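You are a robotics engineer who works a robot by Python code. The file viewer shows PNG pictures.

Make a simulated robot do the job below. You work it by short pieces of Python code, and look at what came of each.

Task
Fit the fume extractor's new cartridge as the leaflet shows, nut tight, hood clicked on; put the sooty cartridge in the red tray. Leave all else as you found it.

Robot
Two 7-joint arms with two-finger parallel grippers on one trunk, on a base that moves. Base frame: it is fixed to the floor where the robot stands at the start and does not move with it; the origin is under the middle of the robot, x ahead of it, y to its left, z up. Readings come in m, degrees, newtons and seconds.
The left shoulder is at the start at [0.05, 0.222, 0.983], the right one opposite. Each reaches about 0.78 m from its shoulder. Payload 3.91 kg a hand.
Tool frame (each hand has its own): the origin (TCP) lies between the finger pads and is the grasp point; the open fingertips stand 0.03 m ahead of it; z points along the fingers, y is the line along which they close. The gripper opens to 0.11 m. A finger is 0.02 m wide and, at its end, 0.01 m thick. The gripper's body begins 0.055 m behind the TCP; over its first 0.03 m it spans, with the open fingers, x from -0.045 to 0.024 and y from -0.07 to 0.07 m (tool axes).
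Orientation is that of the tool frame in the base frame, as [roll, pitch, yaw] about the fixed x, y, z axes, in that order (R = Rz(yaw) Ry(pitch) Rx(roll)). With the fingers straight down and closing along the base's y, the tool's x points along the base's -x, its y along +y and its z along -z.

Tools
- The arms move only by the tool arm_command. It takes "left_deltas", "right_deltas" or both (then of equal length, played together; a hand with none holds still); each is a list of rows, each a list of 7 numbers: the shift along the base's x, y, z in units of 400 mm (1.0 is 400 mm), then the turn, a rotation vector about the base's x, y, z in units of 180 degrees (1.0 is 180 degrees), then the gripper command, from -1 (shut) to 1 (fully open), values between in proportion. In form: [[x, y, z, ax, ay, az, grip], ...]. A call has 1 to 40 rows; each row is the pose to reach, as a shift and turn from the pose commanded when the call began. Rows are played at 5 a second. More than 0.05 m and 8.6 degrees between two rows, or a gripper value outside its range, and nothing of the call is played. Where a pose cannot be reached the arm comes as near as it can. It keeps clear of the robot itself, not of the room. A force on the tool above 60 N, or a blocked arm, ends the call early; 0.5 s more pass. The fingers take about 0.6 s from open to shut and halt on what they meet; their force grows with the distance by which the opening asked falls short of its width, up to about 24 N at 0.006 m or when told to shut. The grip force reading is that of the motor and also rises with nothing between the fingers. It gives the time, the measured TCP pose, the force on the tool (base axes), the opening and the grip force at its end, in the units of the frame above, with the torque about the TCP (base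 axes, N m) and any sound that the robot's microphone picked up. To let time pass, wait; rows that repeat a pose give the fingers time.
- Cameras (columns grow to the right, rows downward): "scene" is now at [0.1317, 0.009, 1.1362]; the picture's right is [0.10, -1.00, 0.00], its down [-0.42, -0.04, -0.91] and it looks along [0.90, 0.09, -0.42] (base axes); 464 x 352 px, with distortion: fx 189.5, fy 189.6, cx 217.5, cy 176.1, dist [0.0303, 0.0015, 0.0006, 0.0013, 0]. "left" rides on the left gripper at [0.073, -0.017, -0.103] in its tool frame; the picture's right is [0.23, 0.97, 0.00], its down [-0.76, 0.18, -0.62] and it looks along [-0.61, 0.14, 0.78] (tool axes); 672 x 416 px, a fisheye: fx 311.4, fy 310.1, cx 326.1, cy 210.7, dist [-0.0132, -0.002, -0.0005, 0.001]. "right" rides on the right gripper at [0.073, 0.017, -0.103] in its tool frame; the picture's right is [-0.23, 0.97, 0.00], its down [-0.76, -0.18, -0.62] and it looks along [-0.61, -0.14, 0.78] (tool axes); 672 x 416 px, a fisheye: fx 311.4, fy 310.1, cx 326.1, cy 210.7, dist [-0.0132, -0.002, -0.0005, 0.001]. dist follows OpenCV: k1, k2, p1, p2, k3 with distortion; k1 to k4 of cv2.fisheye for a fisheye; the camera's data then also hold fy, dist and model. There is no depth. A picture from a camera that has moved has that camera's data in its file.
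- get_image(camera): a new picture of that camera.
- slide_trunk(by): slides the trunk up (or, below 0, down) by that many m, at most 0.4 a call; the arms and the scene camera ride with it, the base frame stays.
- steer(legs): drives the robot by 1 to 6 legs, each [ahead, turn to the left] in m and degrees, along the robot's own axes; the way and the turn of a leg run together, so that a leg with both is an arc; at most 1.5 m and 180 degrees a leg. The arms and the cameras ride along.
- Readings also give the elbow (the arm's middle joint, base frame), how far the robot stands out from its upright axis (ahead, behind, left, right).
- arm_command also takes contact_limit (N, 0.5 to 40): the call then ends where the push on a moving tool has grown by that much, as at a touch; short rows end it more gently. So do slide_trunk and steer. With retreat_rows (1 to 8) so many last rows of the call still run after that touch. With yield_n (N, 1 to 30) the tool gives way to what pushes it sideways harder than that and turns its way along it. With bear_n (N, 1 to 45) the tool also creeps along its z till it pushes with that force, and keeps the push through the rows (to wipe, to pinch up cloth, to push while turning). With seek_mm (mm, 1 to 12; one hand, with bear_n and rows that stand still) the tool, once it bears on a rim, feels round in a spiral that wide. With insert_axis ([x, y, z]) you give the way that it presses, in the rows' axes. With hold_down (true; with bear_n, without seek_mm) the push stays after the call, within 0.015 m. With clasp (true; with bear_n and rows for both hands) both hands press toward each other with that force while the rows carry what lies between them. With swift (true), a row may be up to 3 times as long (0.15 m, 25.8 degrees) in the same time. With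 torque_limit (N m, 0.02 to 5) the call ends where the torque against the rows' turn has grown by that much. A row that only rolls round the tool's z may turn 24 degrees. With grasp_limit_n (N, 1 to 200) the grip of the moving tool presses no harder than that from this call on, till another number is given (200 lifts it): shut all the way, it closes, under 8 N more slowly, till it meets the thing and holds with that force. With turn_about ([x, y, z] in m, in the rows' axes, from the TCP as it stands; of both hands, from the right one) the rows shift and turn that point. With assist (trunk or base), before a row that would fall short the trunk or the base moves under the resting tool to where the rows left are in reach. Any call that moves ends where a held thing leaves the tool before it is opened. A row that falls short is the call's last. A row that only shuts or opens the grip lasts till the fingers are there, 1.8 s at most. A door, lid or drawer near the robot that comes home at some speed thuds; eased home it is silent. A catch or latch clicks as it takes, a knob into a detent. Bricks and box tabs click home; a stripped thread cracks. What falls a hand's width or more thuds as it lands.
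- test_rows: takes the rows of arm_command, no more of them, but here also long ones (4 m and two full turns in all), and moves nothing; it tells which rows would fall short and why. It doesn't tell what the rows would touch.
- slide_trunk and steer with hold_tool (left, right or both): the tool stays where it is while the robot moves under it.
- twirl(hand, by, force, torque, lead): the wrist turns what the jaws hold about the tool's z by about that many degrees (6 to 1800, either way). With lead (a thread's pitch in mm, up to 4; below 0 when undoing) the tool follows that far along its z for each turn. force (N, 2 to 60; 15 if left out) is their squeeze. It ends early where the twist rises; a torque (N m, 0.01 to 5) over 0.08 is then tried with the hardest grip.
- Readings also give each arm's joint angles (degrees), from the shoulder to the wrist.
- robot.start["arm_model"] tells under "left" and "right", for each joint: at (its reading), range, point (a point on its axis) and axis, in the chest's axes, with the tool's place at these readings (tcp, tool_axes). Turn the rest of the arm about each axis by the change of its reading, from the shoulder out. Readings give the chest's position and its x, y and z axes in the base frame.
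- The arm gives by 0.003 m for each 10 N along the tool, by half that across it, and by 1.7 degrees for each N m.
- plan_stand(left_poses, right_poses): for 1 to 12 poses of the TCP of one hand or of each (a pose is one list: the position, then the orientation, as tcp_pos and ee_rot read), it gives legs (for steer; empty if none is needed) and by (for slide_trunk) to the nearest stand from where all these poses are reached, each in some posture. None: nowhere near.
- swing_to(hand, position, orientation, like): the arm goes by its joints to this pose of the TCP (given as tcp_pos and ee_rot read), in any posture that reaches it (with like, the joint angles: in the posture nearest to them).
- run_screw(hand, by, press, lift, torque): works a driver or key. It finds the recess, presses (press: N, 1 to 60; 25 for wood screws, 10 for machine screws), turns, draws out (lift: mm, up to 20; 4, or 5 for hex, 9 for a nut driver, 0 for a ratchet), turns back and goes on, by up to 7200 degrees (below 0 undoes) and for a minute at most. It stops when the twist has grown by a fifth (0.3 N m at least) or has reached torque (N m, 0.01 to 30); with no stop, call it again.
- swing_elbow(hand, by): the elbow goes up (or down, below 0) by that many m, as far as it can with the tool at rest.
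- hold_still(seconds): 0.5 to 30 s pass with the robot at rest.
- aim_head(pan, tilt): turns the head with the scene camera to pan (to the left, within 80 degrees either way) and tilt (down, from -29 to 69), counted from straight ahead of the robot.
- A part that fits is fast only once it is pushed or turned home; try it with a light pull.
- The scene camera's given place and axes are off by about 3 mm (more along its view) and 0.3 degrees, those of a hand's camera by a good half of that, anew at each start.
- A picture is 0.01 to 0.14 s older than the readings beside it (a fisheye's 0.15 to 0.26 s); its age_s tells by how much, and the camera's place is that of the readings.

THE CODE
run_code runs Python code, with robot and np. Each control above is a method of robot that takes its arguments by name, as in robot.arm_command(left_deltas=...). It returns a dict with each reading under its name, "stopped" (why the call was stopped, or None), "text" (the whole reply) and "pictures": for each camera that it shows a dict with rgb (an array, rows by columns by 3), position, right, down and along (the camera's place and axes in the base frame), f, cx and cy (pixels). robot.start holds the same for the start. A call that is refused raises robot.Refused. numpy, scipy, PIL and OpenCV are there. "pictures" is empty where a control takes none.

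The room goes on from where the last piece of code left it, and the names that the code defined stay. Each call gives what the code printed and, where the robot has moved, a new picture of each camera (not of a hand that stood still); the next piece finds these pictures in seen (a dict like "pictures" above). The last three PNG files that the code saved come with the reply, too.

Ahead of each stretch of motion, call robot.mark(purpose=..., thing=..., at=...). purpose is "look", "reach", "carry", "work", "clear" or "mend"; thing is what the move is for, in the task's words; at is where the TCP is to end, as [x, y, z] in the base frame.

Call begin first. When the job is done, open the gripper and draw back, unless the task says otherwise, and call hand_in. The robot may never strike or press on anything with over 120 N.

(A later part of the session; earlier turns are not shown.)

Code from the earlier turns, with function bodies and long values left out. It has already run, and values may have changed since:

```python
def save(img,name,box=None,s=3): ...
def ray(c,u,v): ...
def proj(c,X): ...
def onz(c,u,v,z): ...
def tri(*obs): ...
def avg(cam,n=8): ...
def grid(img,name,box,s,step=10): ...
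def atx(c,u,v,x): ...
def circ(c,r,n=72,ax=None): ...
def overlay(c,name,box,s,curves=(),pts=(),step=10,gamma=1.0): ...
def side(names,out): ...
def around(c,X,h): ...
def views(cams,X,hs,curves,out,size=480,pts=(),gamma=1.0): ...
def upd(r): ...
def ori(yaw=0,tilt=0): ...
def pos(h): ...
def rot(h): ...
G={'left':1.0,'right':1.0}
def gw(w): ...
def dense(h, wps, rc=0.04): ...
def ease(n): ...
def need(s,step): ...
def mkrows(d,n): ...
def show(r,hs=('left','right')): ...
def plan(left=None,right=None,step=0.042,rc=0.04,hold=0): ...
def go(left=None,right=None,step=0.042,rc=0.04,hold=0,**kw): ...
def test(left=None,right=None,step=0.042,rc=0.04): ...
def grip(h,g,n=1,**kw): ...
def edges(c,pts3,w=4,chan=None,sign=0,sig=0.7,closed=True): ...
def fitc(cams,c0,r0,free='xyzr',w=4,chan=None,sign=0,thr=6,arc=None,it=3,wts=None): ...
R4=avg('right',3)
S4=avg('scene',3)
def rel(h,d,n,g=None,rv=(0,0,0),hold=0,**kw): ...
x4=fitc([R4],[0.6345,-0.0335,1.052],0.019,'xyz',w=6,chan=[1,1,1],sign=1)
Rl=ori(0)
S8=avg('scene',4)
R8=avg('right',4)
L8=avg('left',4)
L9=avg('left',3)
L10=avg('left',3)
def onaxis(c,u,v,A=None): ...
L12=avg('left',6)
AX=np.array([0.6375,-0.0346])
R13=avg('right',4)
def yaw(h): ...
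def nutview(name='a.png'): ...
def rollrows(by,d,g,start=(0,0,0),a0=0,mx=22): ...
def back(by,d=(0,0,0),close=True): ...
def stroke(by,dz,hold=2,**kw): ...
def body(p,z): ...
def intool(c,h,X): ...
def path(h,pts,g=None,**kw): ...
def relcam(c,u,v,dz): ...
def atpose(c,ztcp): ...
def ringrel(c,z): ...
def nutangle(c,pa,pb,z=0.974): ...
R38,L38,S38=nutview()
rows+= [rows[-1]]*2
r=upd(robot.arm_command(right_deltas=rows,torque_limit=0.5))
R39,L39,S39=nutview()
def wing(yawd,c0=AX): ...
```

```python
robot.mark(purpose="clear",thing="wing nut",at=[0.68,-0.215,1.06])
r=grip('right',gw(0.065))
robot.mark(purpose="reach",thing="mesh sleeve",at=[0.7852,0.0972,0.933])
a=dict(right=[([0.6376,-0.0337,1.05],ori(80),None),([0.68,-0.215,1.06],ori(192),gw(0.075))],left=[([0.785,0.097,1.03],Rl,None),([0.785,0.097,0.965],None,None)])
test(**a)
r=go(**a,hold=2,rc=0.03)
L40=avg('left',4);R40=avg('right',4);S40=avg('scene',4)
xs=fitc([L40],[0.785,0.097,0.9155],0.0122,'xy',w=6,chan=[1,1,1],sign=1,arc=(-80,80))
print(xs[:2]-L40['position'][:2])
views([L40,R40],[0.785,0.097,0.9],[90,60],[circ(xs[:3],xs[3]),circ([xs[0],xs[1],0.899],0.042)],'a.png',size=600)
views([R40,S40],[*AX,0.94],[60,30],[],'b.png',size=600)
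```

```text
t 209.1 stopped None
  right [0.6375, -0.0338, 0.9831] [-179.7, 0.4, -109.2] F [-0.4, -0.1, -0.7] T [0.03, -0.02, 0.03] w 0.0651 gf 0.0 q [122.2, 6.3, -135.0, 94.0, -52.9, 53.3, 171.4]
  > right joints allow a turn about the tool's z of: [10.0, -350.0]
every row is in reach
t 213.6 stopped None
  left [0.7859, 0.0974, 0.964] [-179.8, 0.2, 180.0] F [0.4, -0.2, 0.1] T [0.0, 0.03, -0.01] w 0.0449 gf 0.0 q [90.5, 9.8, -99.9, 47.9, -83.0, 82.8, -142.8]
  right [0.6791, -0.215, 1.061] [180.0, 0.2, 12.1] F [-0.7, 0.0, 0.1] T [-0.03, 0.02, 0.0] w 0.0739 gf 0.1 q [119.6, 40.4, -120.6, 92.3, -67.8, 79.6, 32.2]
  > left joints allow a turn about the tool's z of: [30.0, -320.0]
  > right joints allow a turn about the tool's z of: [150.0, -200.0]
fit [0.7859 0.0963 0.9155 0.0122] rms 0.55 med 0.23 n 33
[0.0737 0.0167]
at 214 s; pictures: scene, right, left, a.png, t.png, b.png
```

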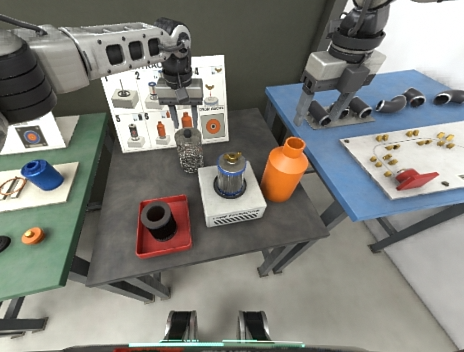

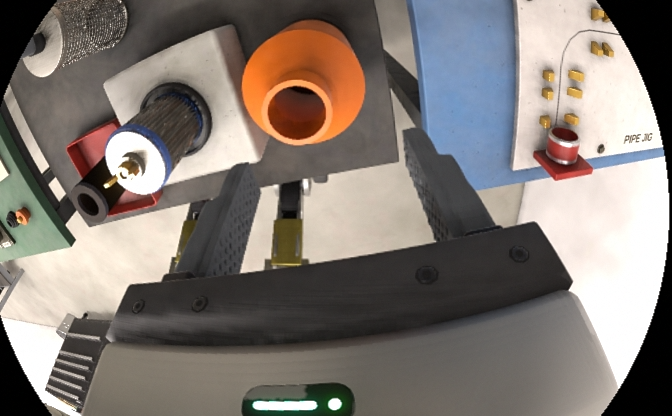

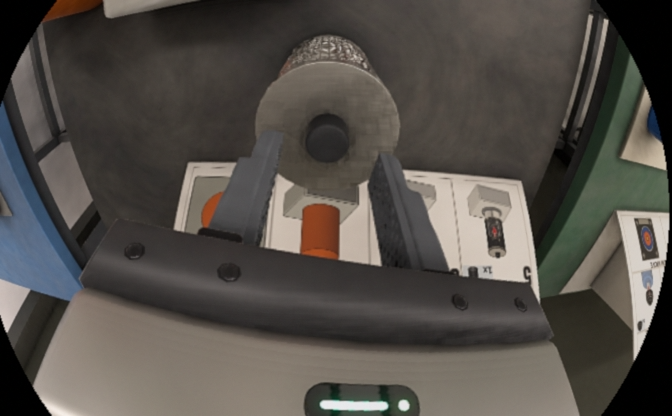

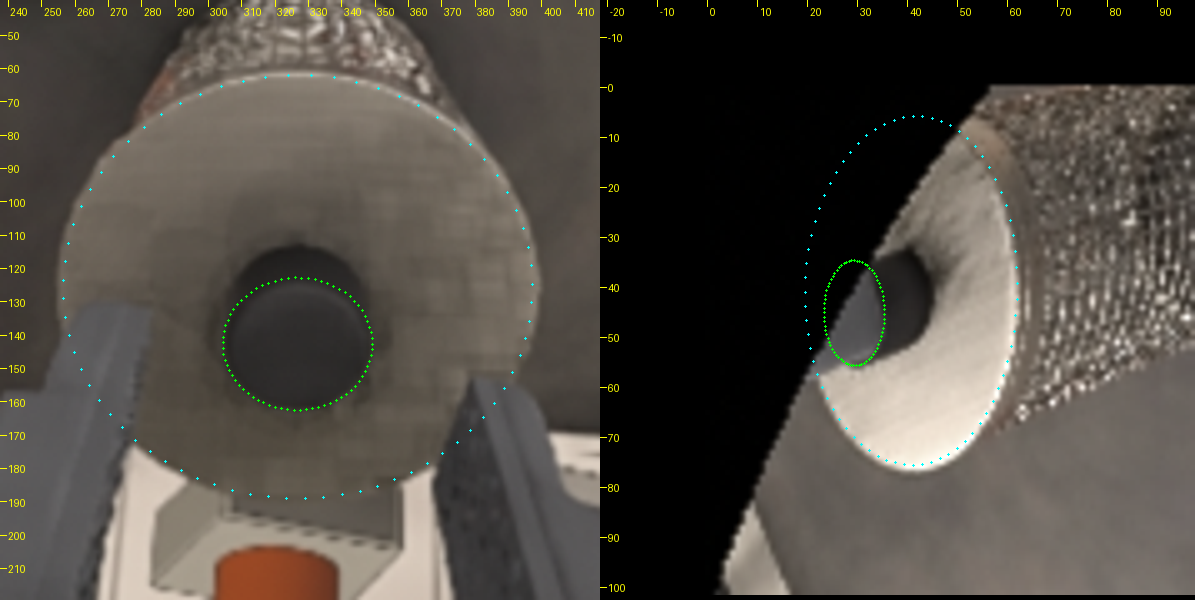

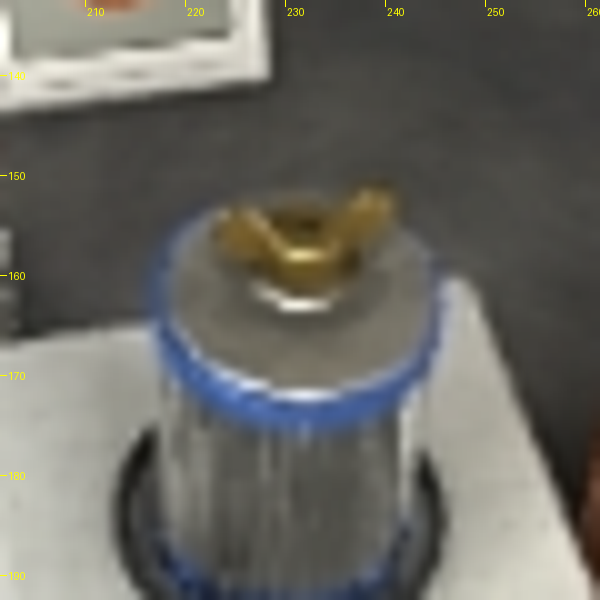

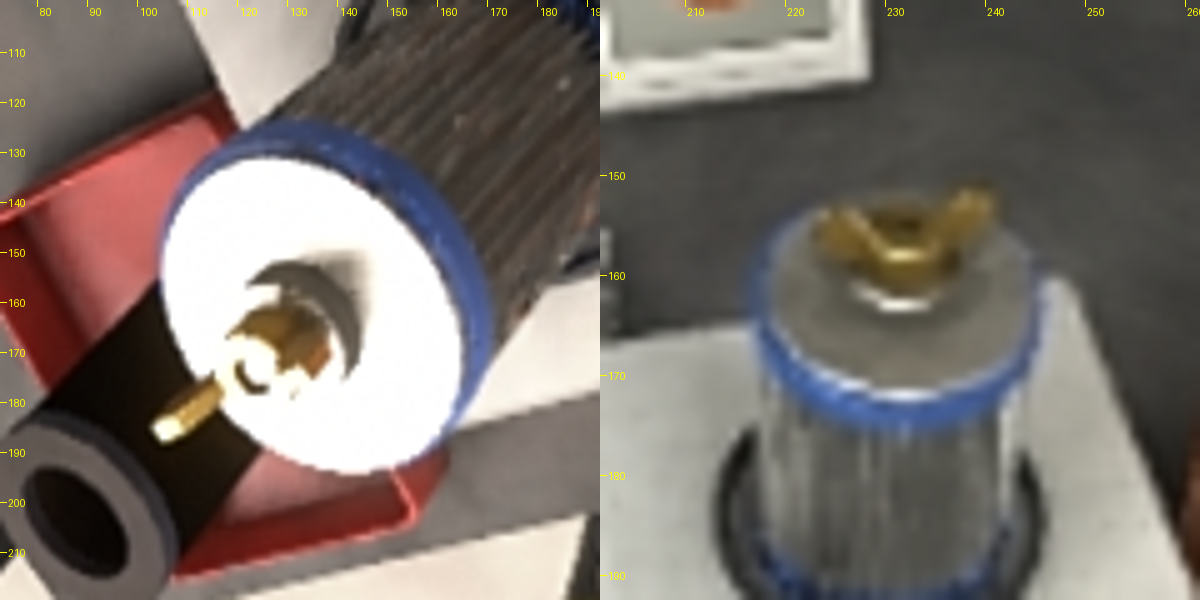

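```python
r=path('left',[[0,0,-z] for z in (0.01,0.021,0.028,0.0305)])
r=grip('left',-1,2)
Ls=avg('left',4);SG2=pos('left')
robot.mark(purpose="carry",thing="mesh sleeve",at=[0.6378,-0.0343,1.0145])
r=go(left=[([0.785,0.097,1.175],None,None),([0.6378,-0.0343,1.175],Rl,None),([0.6378,-0.0343,1.13],None,None)],rc=0.03,step=0.036,hold=3)
L41=avg('left',6);R41=avg('right',6);S41=avg('scene',4)
side([overlay(L10,'/tmp/t.png',(230,10,430,220),3).copy(),overlay(L41,'/tmp/t.png',(230,10,430,220),3).copy()],'a.png')
views([R41,S41],[*AX,0.95],[70,35],[],'b.png',size=700)
```

```text
t 214.7 stopped None
  left [0.7836, 0.0972, 0.9333] [-179.8, 0.2, 180.0] F [0.3, 0.1, -0.3] T [-0.01, 0.04, -0.05] w 0.0449 gf 0.1 q [87.4, 9.5, -100.7, 47.3, -84.2, 79.9, -142.9]
  > left joints allow a turn about the tool's z of: [30.0, -320.0]
t 215.5 stopped None
  left [0.7836, 0.0972, 0.9333] [-179.8, 0.2, 180.0] F [0.2, -0.4, 0.6] T [-0.02, 0.02, 0.01] w 0.0228 gf 24.1 q [87.4, 9.5, -100.8, 47.3, -84.2, 79.8, -142.9]
  > left joints allow a turn about the tool's z of: [30.0, -320.0]
t 219.5 stopped None
  left [0.6395, -0.0333, 1.1297] [180.0, -0.1, 180.0] F [0.9, -0.2, -1.3] T [-0.01, 0.0, 0.0] w 0.0228 gf 23.7 q [109.9, 5.2, -91.5, 76.3, -70.7, 95.0, -108.7]
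  > left joints allow a turn about the tool's z of: [60.0, -310.0]
at 220 s; pictures: scene, left, a.png, t.png, b.png
```

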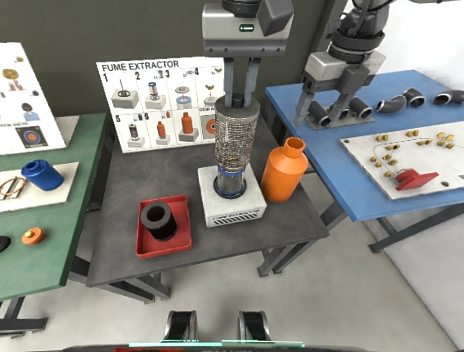

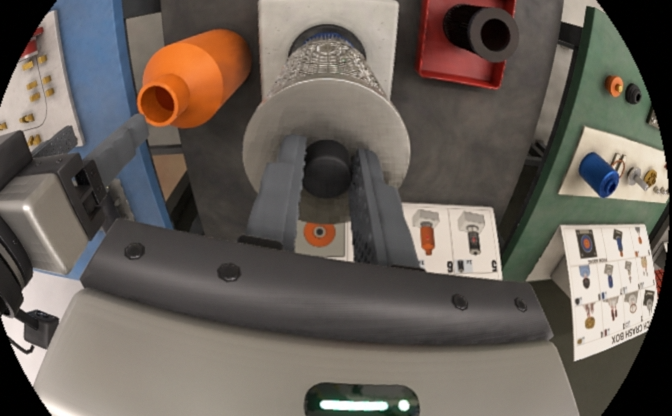

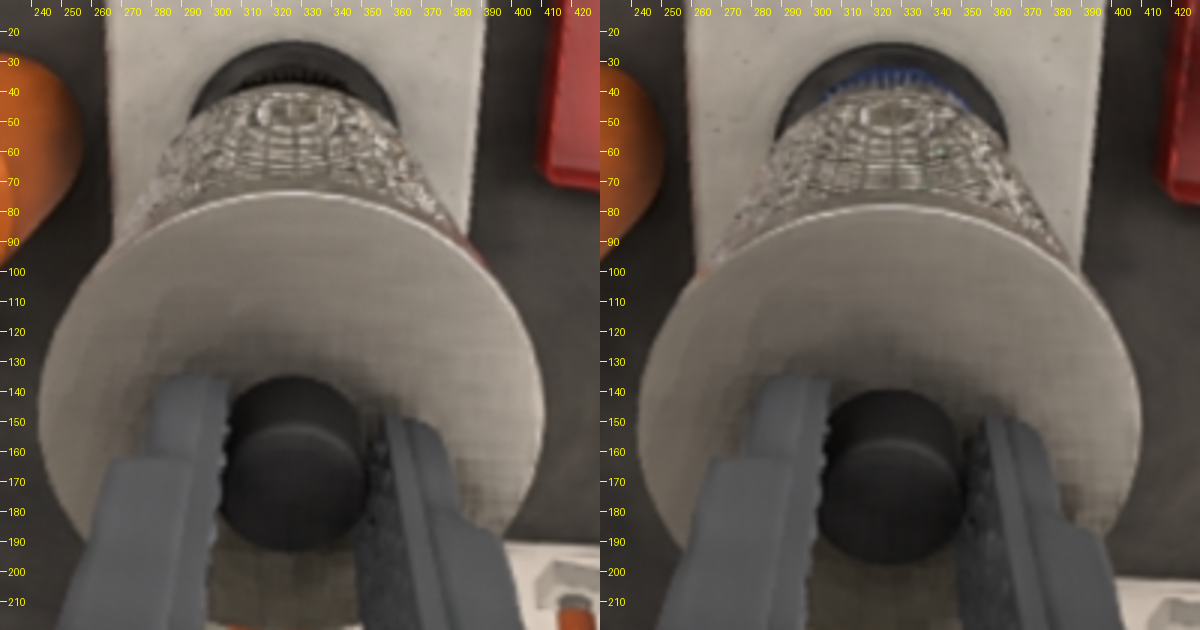

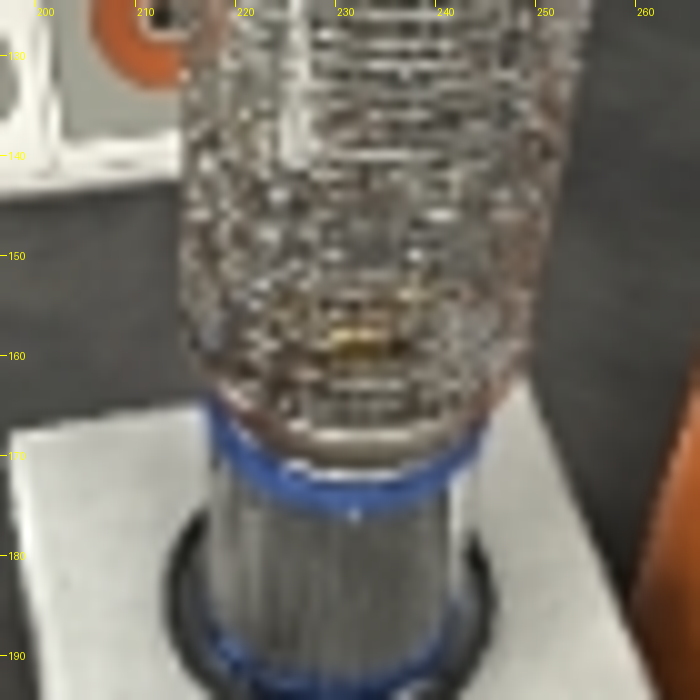

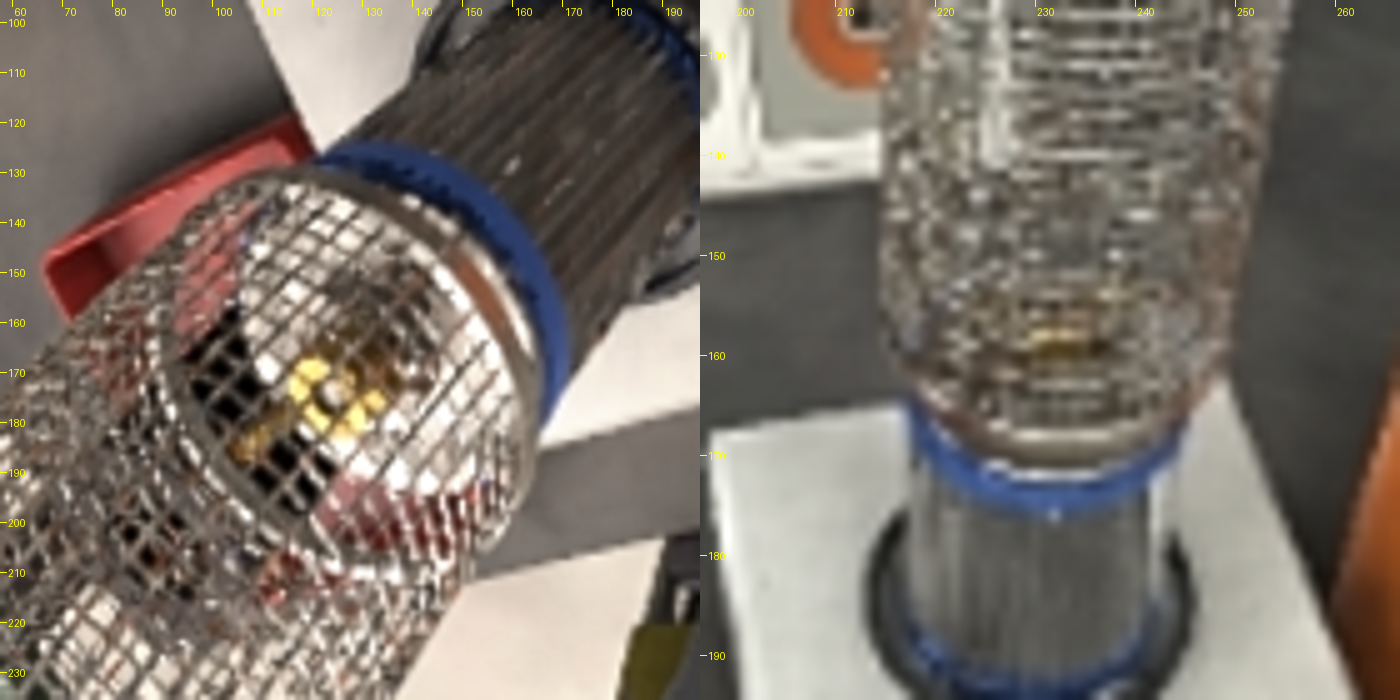

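```python
cR=fitc([R41],[*AX,0.9335],0.038,'xy',w=4,chan=[-1,0,1],sign=-1,thr=15,arc=(250,20))
sR=fitc([R41],[*AX,0.960],0.0425,'xy',w=4,chan=[1,0,-1],sign=-1,thr=15,arc=(270,350))
cS=fitc([S41],[*AX,0.9335],0.038,'xy',w=3,chan=[-1,0,1],sign=-1,thr=15,arc=(120,240))
sS=fitc([S41],[*AX,0.960],0.0425,'xy',w=3,chan=[1,0,-1],sign=-1,thr=10,arc=(120,240))
print(sR[:2]-cR[:2],sS[:2]-cS[:2])
for c,z in((L9,1.0148),(L41,1.1297)):
    c=atpose(c,z)
    rg=fitc([c],[*AX,0.845],0.049,'xy',w=7,chan=[1,1,1],sign=1,thr=40,arc=(110,270))
    tp=fitc([c],[*AX,z-0.034],0.042,'xy',w=8,chan=[1,1,1],sign=-1,thr=20,arc=(130,250))
    print(tp[:2]-rg[:2])
views([R41,S41],[*AX,0.95],[55,25],[circ(cR[:3],cR[3]),circ([cR[0],cR[1],0.96],0.0425),circ(sR[:3],sR[3])],'b.png',size=700)
```

```text
numpy/_core/fromnumeric.py:3860: RuntimeWarning: Mean of empty slice.
  return _methods._mean(a, axis=axis, dtype=dtype,
numpy/_core/_methods.py:144: RuntimeWarning: invalid value encountered in scalar divide
  ret = ret.dtype.type(ret / rcount)
fit [ 0.6375 -0.0346  0.9335  0.038 ] rms nan med nan n 0
fit [ 0.6373 -0.0372  0.96    0.0425] rms 0.0 med 0.0 n 2
fit [ 0.6398 -0.0325  0.9335  0.038 ] rms 0.09 med 0.1 n 23
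fit [ 0.6354 -0.0339  0.96    0.0425] rms 0.66 med 0.52 n 19
[-0.0002 -0.0026] [-0.0044 -0.0014]
fit [ 0.6376 -0.0328  0.845   0.049 ] rms 0.28 med 0.29 n 33
fit [ 0.6371 -0.0329  0.9808  0.042 ] rms 0.19 med 0.07 n 17
[-0.0005 -0.0001]
fit [ 0.6384 -0.0341  0.845   0.049 ] rms 0.19 med 0.17 n 33
fit [ 0.6398 -0.0343  1.0957  0.042 ] rms 0.86 med 0.28 n 23
[ 0.0014 -0.0002]
at 220 s; pictures: t.png, b.png
```

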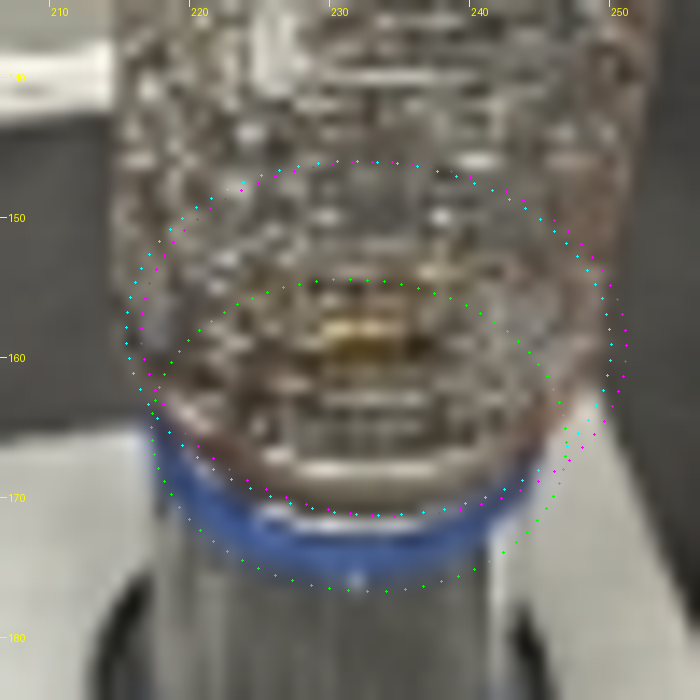

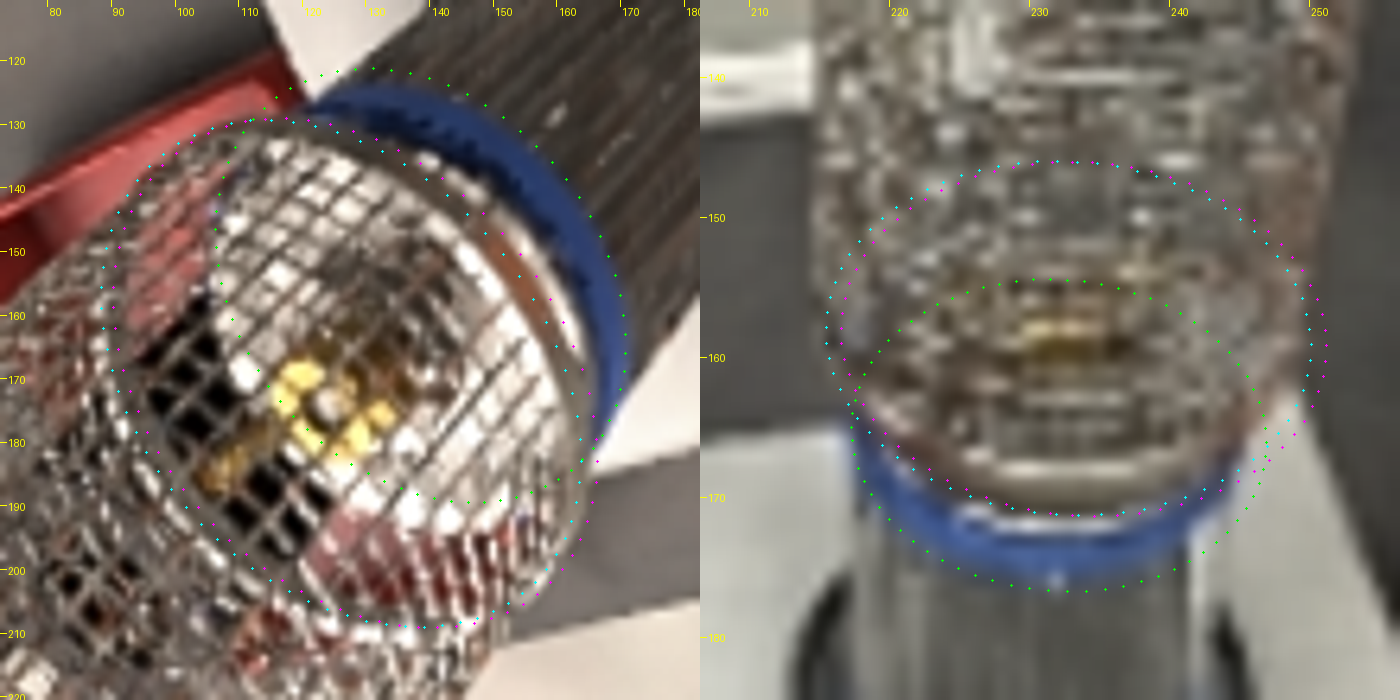

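```python
zs=np.r_[np.arange(0.005,0.111,0.005),0.113,0.116,0.119,0.122]
r=path('left',[[-0.0008*min(1,z/0.01),-0.0003*min(1,z/0.01),-z] for z in zs],contact_limit=5)
L42=avg('left',4);R42=avg('right',4);S42=avg('scene',4)
side([overlay(L9,'/tmp/t.png',(230,10,430,220),3).copy(),overlay(L42,'/tmp/t.png',(230,10,430,220),3).copy()],'a.png')
views([R42,S42,S8],[*AX,0.91],[90,40,40],[],'b.png',size=520)
```

```text
t 225.4 stopped stopped in row 26 (left hand): the force on the tool changed by as much as was asked; the commanded pose now lies on the row's line, as far along as the tool got
  left [0.6376, -0.0363, 1.0123] [180.0, 0.0, 180.0] F [0.1, 0.7, 0.6] T [0.05, -0.03, -0.02] w 0.0228 gf 24.2 q [99.5, 5.8, -99.5, 82.3, -79.4, 83.0, -105.4]
  > left joints allow a turn about the tool's z of: [60.0, -300.0]
  > stopped in row 26 (left hand): the force on the tool changed by as much as was asked; the commanded pose now lies on the row's line, as far along as the tool got
at 225 s; pictures: scene, left, a.png, t.png, b.png
```

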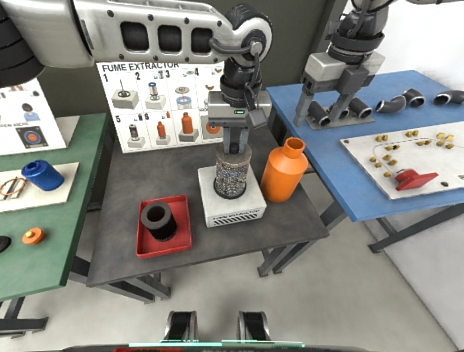

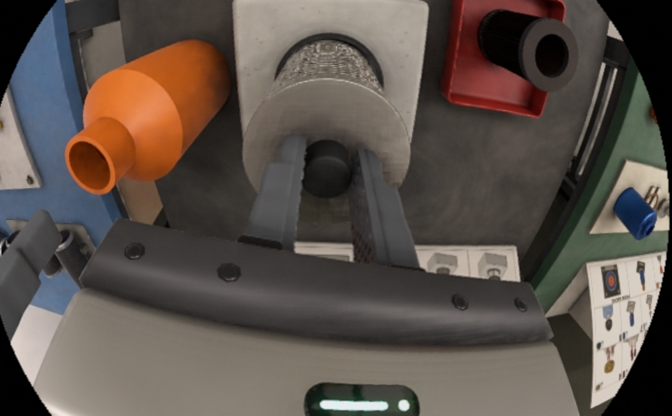

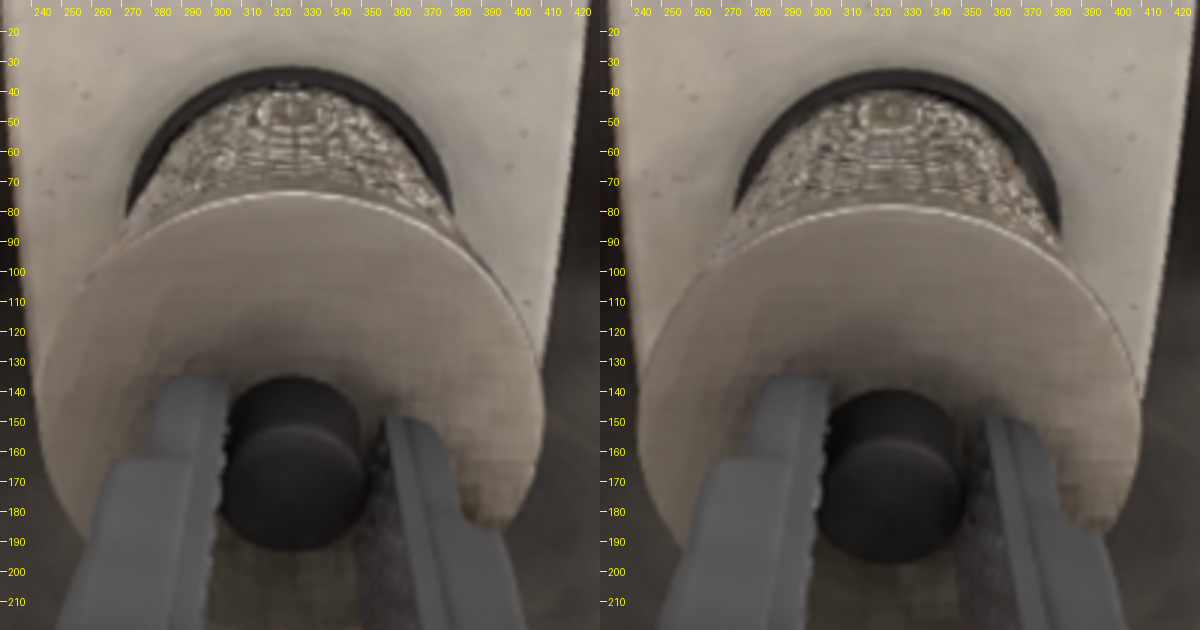

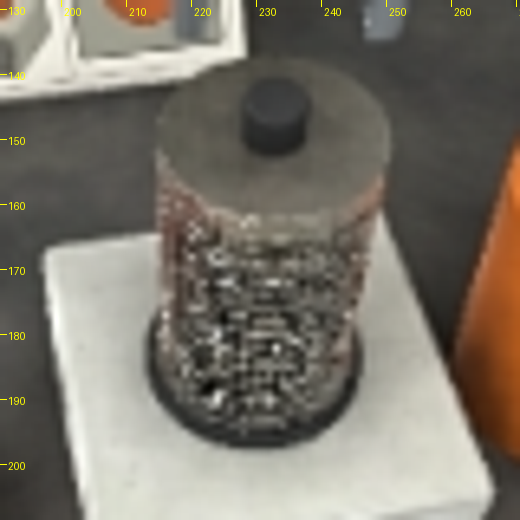

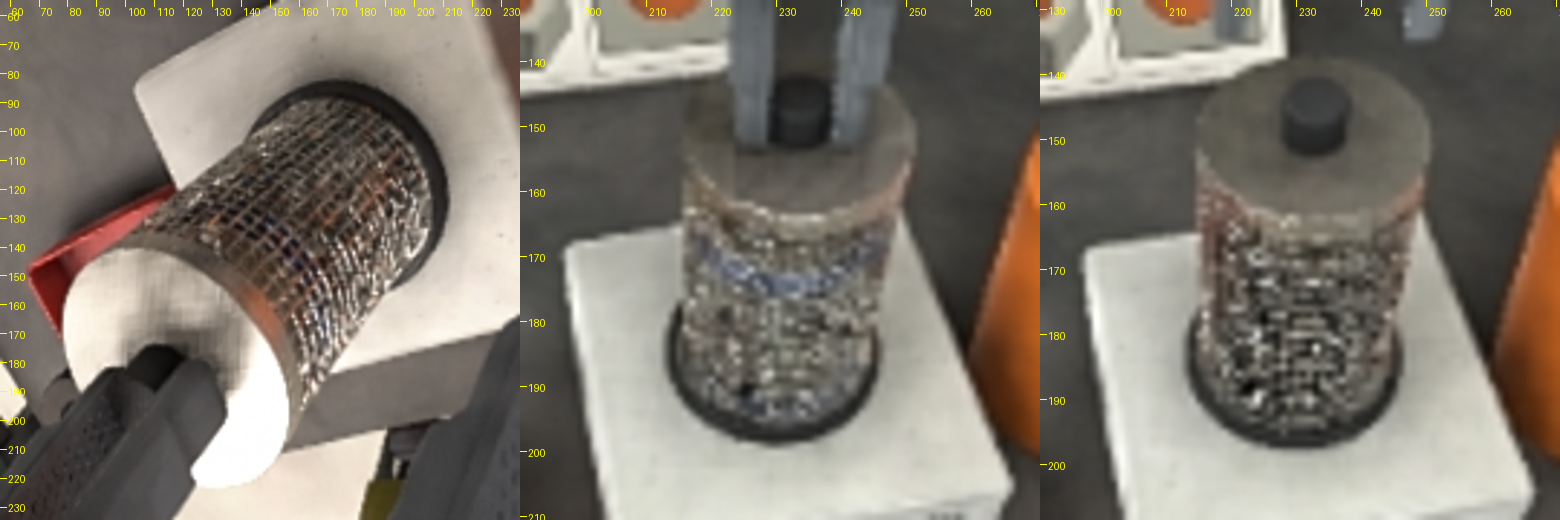

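```python
xh=fitc([R42],[0.680,-0.194,0.970],0.019,'xy',w=8,chan=[1,1,1],sign=1)
xh2=fitc([R42,L42,S42,L8,R8],[0.680,-0.194,0.970],0.019,'xyz',w=3,chan=[1,1,1],sign=1)
print(xh[:2]-R42['position'][:2],pos('right'),R42['position'])
robot.mark(purpose="clear",thing="mesh sleeve",at=[0.61,0.19,1.05])
g=gw(0.05)
r=upd(robot.arm_command(left_deltas=[[0,0.0012/0.4,0,0,0,0,-1],[0,0.0012/0.4,0,0,0,0,g]]));G['left']=g;show(r,['left'])
robot.mark(purpose="reach",thing="hood",at=[0.680,-0.1945,0.972])
r=go(left=[([0.6376,-0.035,1.08],None,None),([0.61,0.19,1.05],Rl,None)],right=[([0.680,-0.1945,1.035],None,None),([0.680,-0.1945,1.005],None,None)],hold=1)
R43=avg('right',4);L43=avg('left',4);S43=avg('scene',4)
xh=fitc([R43],[0.680,-0.194,0.970],0.019,'xy',w=10,chan=[1,1,1],sign=1)
xh3=fitc([R43],xh[:3],0.019,'xyz',w=4,chan=[1,1,1],sign=1)
print(xh[:2]-R43['position'][:2],xh3[:3]-R43['position'],x4[:3]-R4['position'])
views([R43],xh[:3],[90],[circ(xh3[:3],0.019)],'a.png',size=600)
```

```text
fit [ 0.6799 -0.1969  0.97    0.019 ] rms 0.63 med 0.59 n 72
fit [ 0.6799 -0.1946  0.9677  0.019 ] rms 0.64 med 0.55 n 261
[-0.073   0.0211] [ 0.6789 -0.2147  1.0609] [ 0.7529 -0.218   1.1648]
t 226.1 stopped None
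  left [0.6372, -0.0331, 1.0126] [180.0, 0.0, 180.0] F [-0.1, -0.4, -0.2] T [-0.01, -0.01, -0.02] w 0.0498 gf 0.0 q [99.5, 6.2, -99.5, 82.7, -79.5, 82.9, -105.4]
  > left joints allow a turn about the tool's z of: [60.0, -300.0]
t 228.5 stopped None
  left [0.6113, 0.1883, 1.0495] [180.0, 0.0, 179.9] F [0.0, -0.1, -0.4] T [0.0, -0.03, -0.02] w 0.0498 gf 0.1 q [104.8, 47.9, -98.2, 110.2, -79.7, 89.3, -119.0]
  right [0.681, -0.1939, 1.0052] [180.0, 0.2, 12.0] F [0.0, 0.0, 0.8] T [0.01, 0.01, 0.0] w 0.0739 gf 0.1 q [113.2, 37.4, -121.9, 93.2, -71.7, 72.7, 36.2]
  > left joints allow a turn about the tool's z of: [50.0, -300.0]
  > right joints allow a turn about the tool's z of: [140.0, -210.0]
fit [ 0.6811 -0.1953  0.97    0.019 ] rms 0.4 med 0.38 n 72
fit [ 0.6819 -0.1953  0.9715  0.019 ] rms 0.11 med 0.09 n 72
[-0.0728  0.0009] [-0.072   0.0009 -0.1369] [ 0.0743  0.0001 -0.1061]
at 229 s; pictures: scene, right, left, t.png, a.png
```

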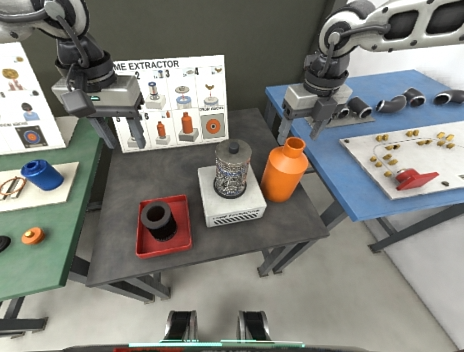

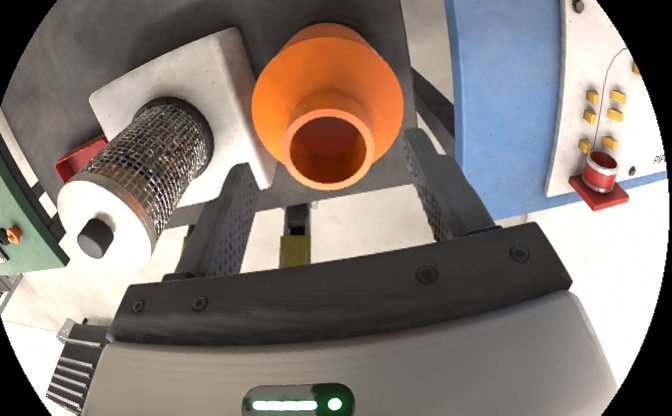

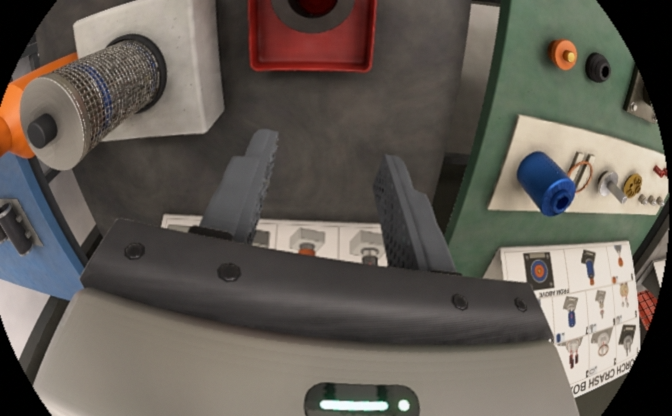

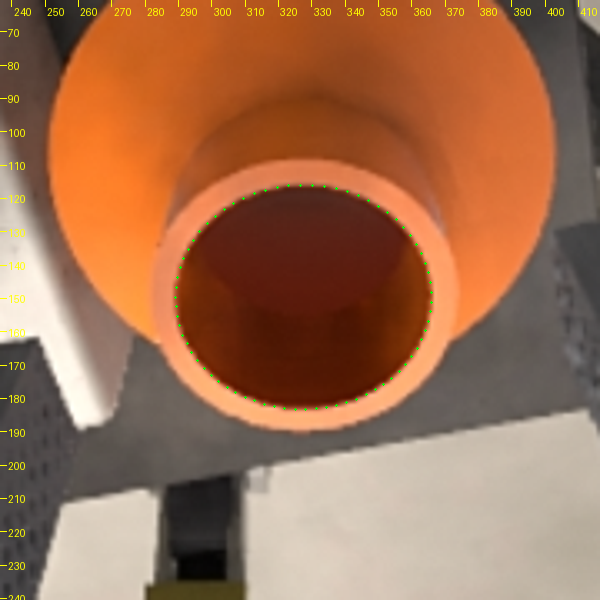

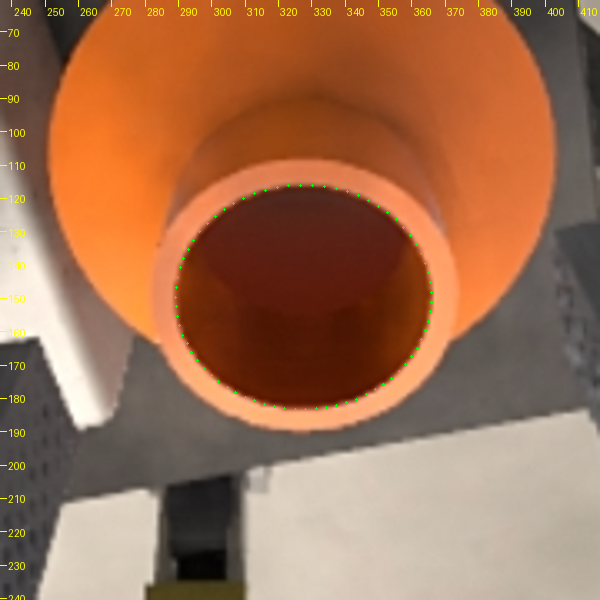

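```python
r=path('right',[[0.0003,0.0008,-z] for z in (0.01,0.021,0.029,0.0318)])
r=grip('right',-1,2)
HG2=pos('right');Rh0=avg('right',4)
xg=fitc([Rh0],[*HG2[:2],0.9715],0.019,'xyz',w=10,chan=[1,1,1],sign=1);print(xg[:3]-Rh0['position'])
robot.mark(purpose="carry",thing="hood",at=[0.6378,-0.0343,1.053])
a=dict(right=[([HG2[0],HG2[1],1.245],None,None),([0.6378,-0.0343,1.245],None,None),([0.6378,-0.0343,1.205],None,None)])
test(**a,rc=0.025)
```

```text
t 229.8 stopped None
  right [0.6831, -0.1933, 0.9743] [180.0, 0.2, 12.0] F [-0.2, -0.3, -0.9] T [0.0, -0.01, 0.03] w 0.0739 gf 0.1 q [109.6, 36.8, -122.9, 92.6, -74.1, 69.4, 36.7]
  > right joints allow a turn about the tool's z of: [140.0, -210.0]
t 230.5 stopped None
  right [0.683, -0.1935, 0.9741] [180.0, 0.2, 12.0] F [-0.1, -0.8, 0.0] T [0.05, 0.05, 0.02] w 0.0477 gf 24.2 q [109.6, 36.8, -122.9, 92.6, -74.1, 69.4, 36.7]
  > right joints allow a turn about the tool's z of: [140.0, -210.0]
fit [ 0.6825 -0.1944  0.9706  0.019 ] rms 0.18 med 0.12 n 72
[-0.0732  0.0007 -0.106 ]
every row is in reach
at 231 s; pictures: scene, right
```

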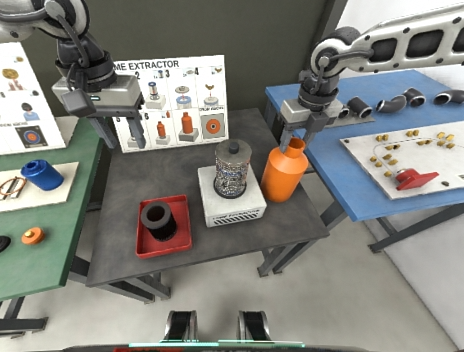

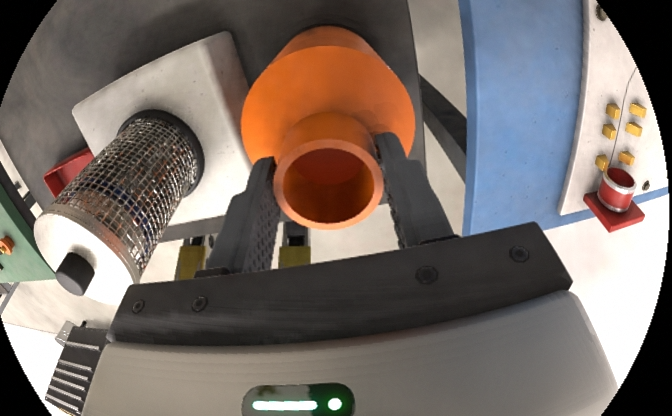

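```python
r=go(**a,rc=0.025,step=0.038,hold=3)
R44=avg('right',4);L44=avg('left',4);S44=avg('scene',4)
p=pos('right')
cs=[circ([*AX,0.981],0.042),circ([*AX,p[2]-0.209],0.052)]
views([L44,S44,R44],[*AX,0.97],[80,40,90],cs,'a.png',size=520)
```

```text
t 234.2 stopped None
  right [0.6353, -0.0347, 1.2034] [180.0, 0.2, 12.0] F [0.2, 0.5, -1.9] T [0.0, -0.01, -0.02] w 0.0477 gf 24.0 q [130.3, 14.3, -108.5, 79.8, -50.5, 91.3, 47.8]
  > right joints allow a turn about the tool's z of: [150.0, -230.0]
at 234 s; pictures: scene, right, t.png, a.png
```

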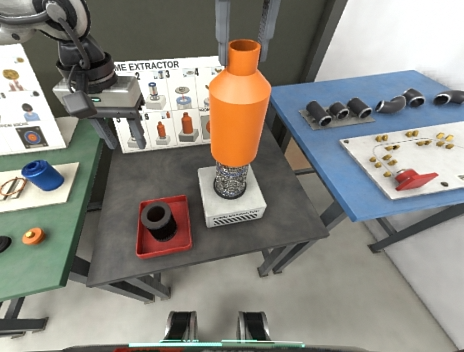

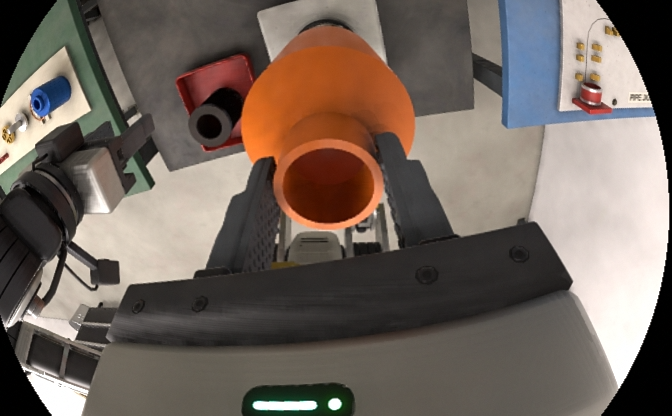

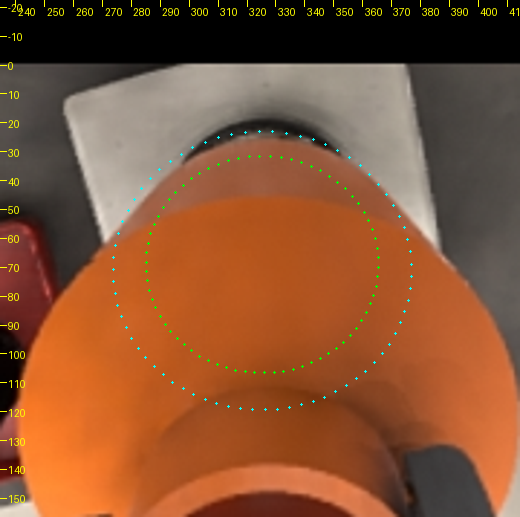

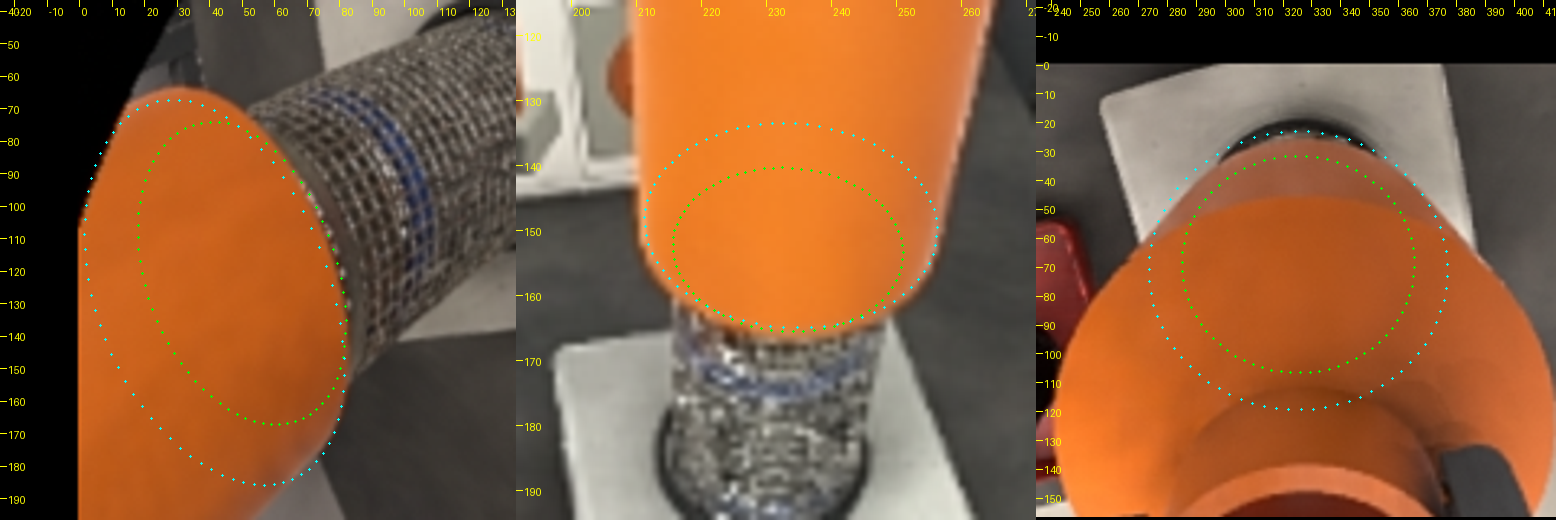

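```python
def hoodoff(cams,zb):
    out=[]
    for c,arc,arc2 in cams:
        rg=fitc([c],[*AX,0.845],0.049,'xy',w=5,chan=[1,1,1],sign=1,thr=40,arc=arc2)
        hb=fitc([c],[*AX,zb],0.0525,'xy',w=6,chan=[1,0,-1],sign=-1,thr=15,arc=arc)
        out.append(hb[:2]-rg[:2])
    print(out);return out
o=hoodoff([(L44,(60,180),(60,180)),(S44,(110,250),(110,250))],p[2]-0.209)
zs=np.arange(0.005,0.1265,0.005)
r=path('right',[[0.003*min(1,z/0.01),0.0003*min(1,z/0.01),-z] for z in zs],contact_limit=8)
R45=avg('right',4);L45=avg('left',4);S45=avg('scene',4)
p=pos('right')
o=hoodoff([(L45,(70,160),(70,160)),(S45,(130,230),(130,230))],p[2]-0.209)
cs=[circ([*AX,0.845],0.049),circ([*AX,p[2]-0.209],0.0525)]
views([L45,S45,R45],[*AX,0.86],[60,28,70],cs,'a.png',size=520)
```

```text
fit [ 0.6387 -0.0337  0.845   0.049 ] rms 0.25 med 0.14 n 25
fit [ 0.6348 -0.0329  0.9944  0.0525] rms 0.22 med 0.12 n 25
fit [ 0.639  -0.0317  0.845   0.049 ] rms 0.12 med 0.11 n 29
fit [ 0.6344 -0.0333  0.9944  0.0525] rms 0.08 med 0.05 n 29
[array([-0.0039,  0.0008]), array([-0.0046, -0.0016])]
t 239.7 stopped None
  right [0.6362, -0.0342, 1.0776] [180.0, 0.2, 12.1] F [-0.8, 0.1, -2.4] T [0.0, 0.01, 0.03] w 0.0477 gf 24.1 q [121.0, 15.5, -115.4, 91.3, -59.3, 75.3, 53.3]
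  > right joints allow a turn about the tool's z of: [140.0, -230.0]
fit [ 0.6385 -0.0337  0.845   0.049 ] rms 0.16 med 0.11 n 19
fit [ 0.6384 -0.034   0.8686  0.0525] rms 0.12 med 0.1 n 19
fit [ 0.6389 -0.0321  0.845   0.049 ] rms 0.12 med 0.09 n 21
fit [ 0.6376 -0.0326  0.8686  0.0525] rms 0.12 med 0.1 n 21
[array([-0.0001, -0.0004]), array([-0.0013, -0.0005])]
at 240 s; pictures: scene, right, t.png, a.png
```

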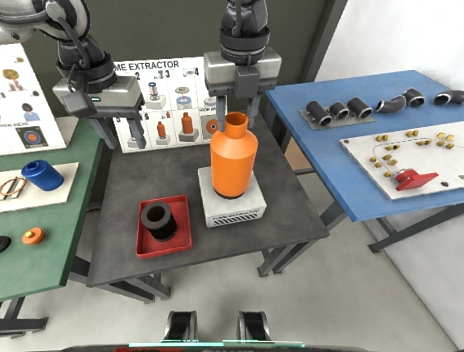

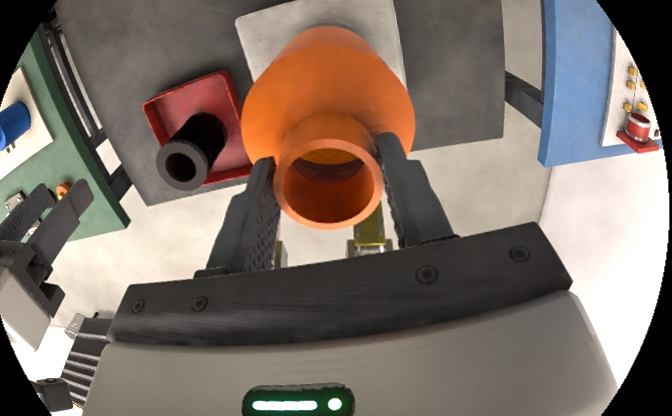

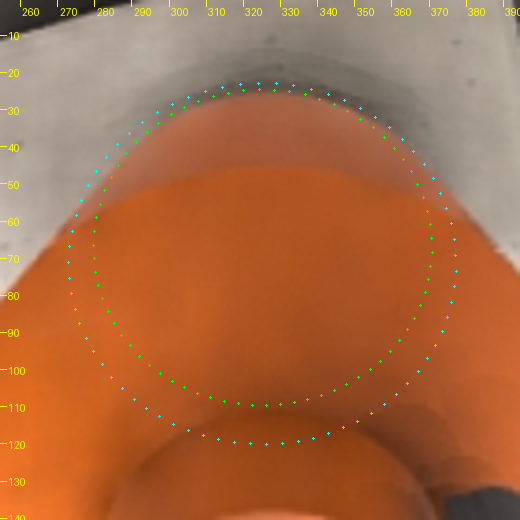

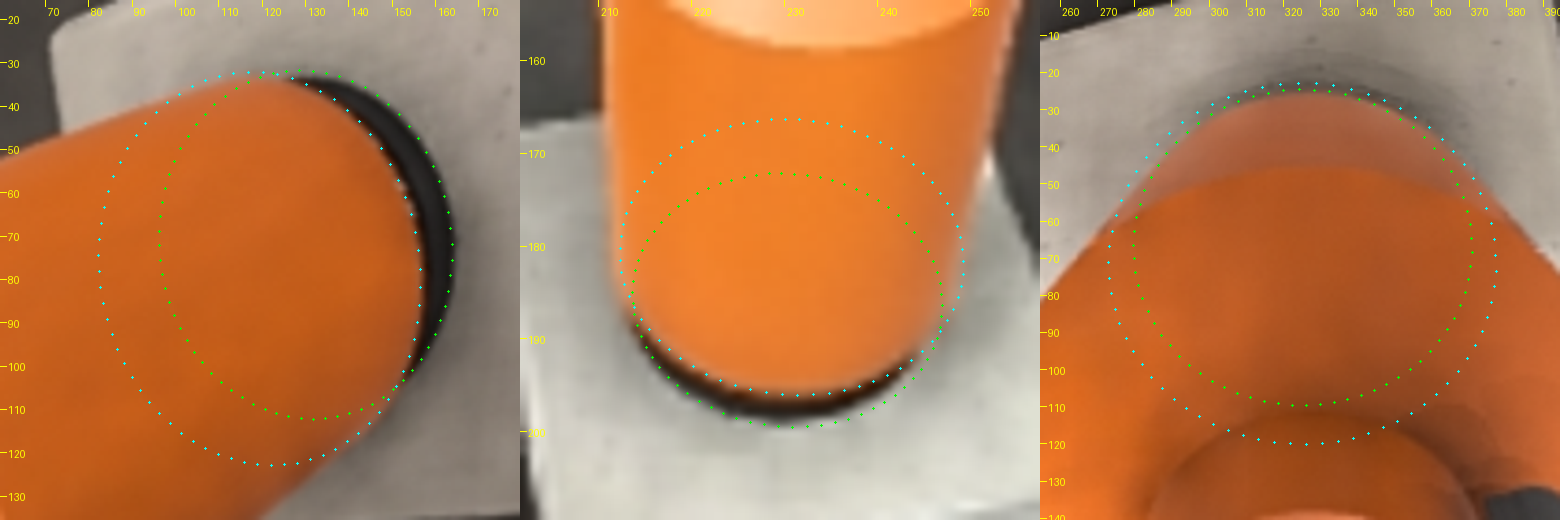

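```python
robot.mark(purpose="work",thing="hood",at=[0.6375,-0.034,1.053])
r=path('right',[[0.0006,0.0004,-z] for z in (0.004,0.008,0.012,0.015,0.018,0.021,0.024,0.027)],contact_limit=8)
R46=avg('right',4);L46=avg('left',4);S46=avg('scene',4)
p=pos('right')
cs=[circ([*AX,0.845],0.0525)]
views([L46,S46,S4],[*AX,0.86],[60,28,28],cs,'a.png',size=520)
```

```text
t 241.6 stopped None
  right [0.6404, -0.0329, 1.0551] [180.0, 0.2, 12.0] F [0.3, 0.8, 2.6] T [0.02, 0.07, -0.02] w 0.0477 gf 23.7 q [118.6, 15.0, -116.8, 91.7, -61.4, 72.8, 54.0]
  > right joints allow a turn about the tool's z of: [140.0, -230.0]
at 242 s; pictures: scene, right, t.png, a.png
```

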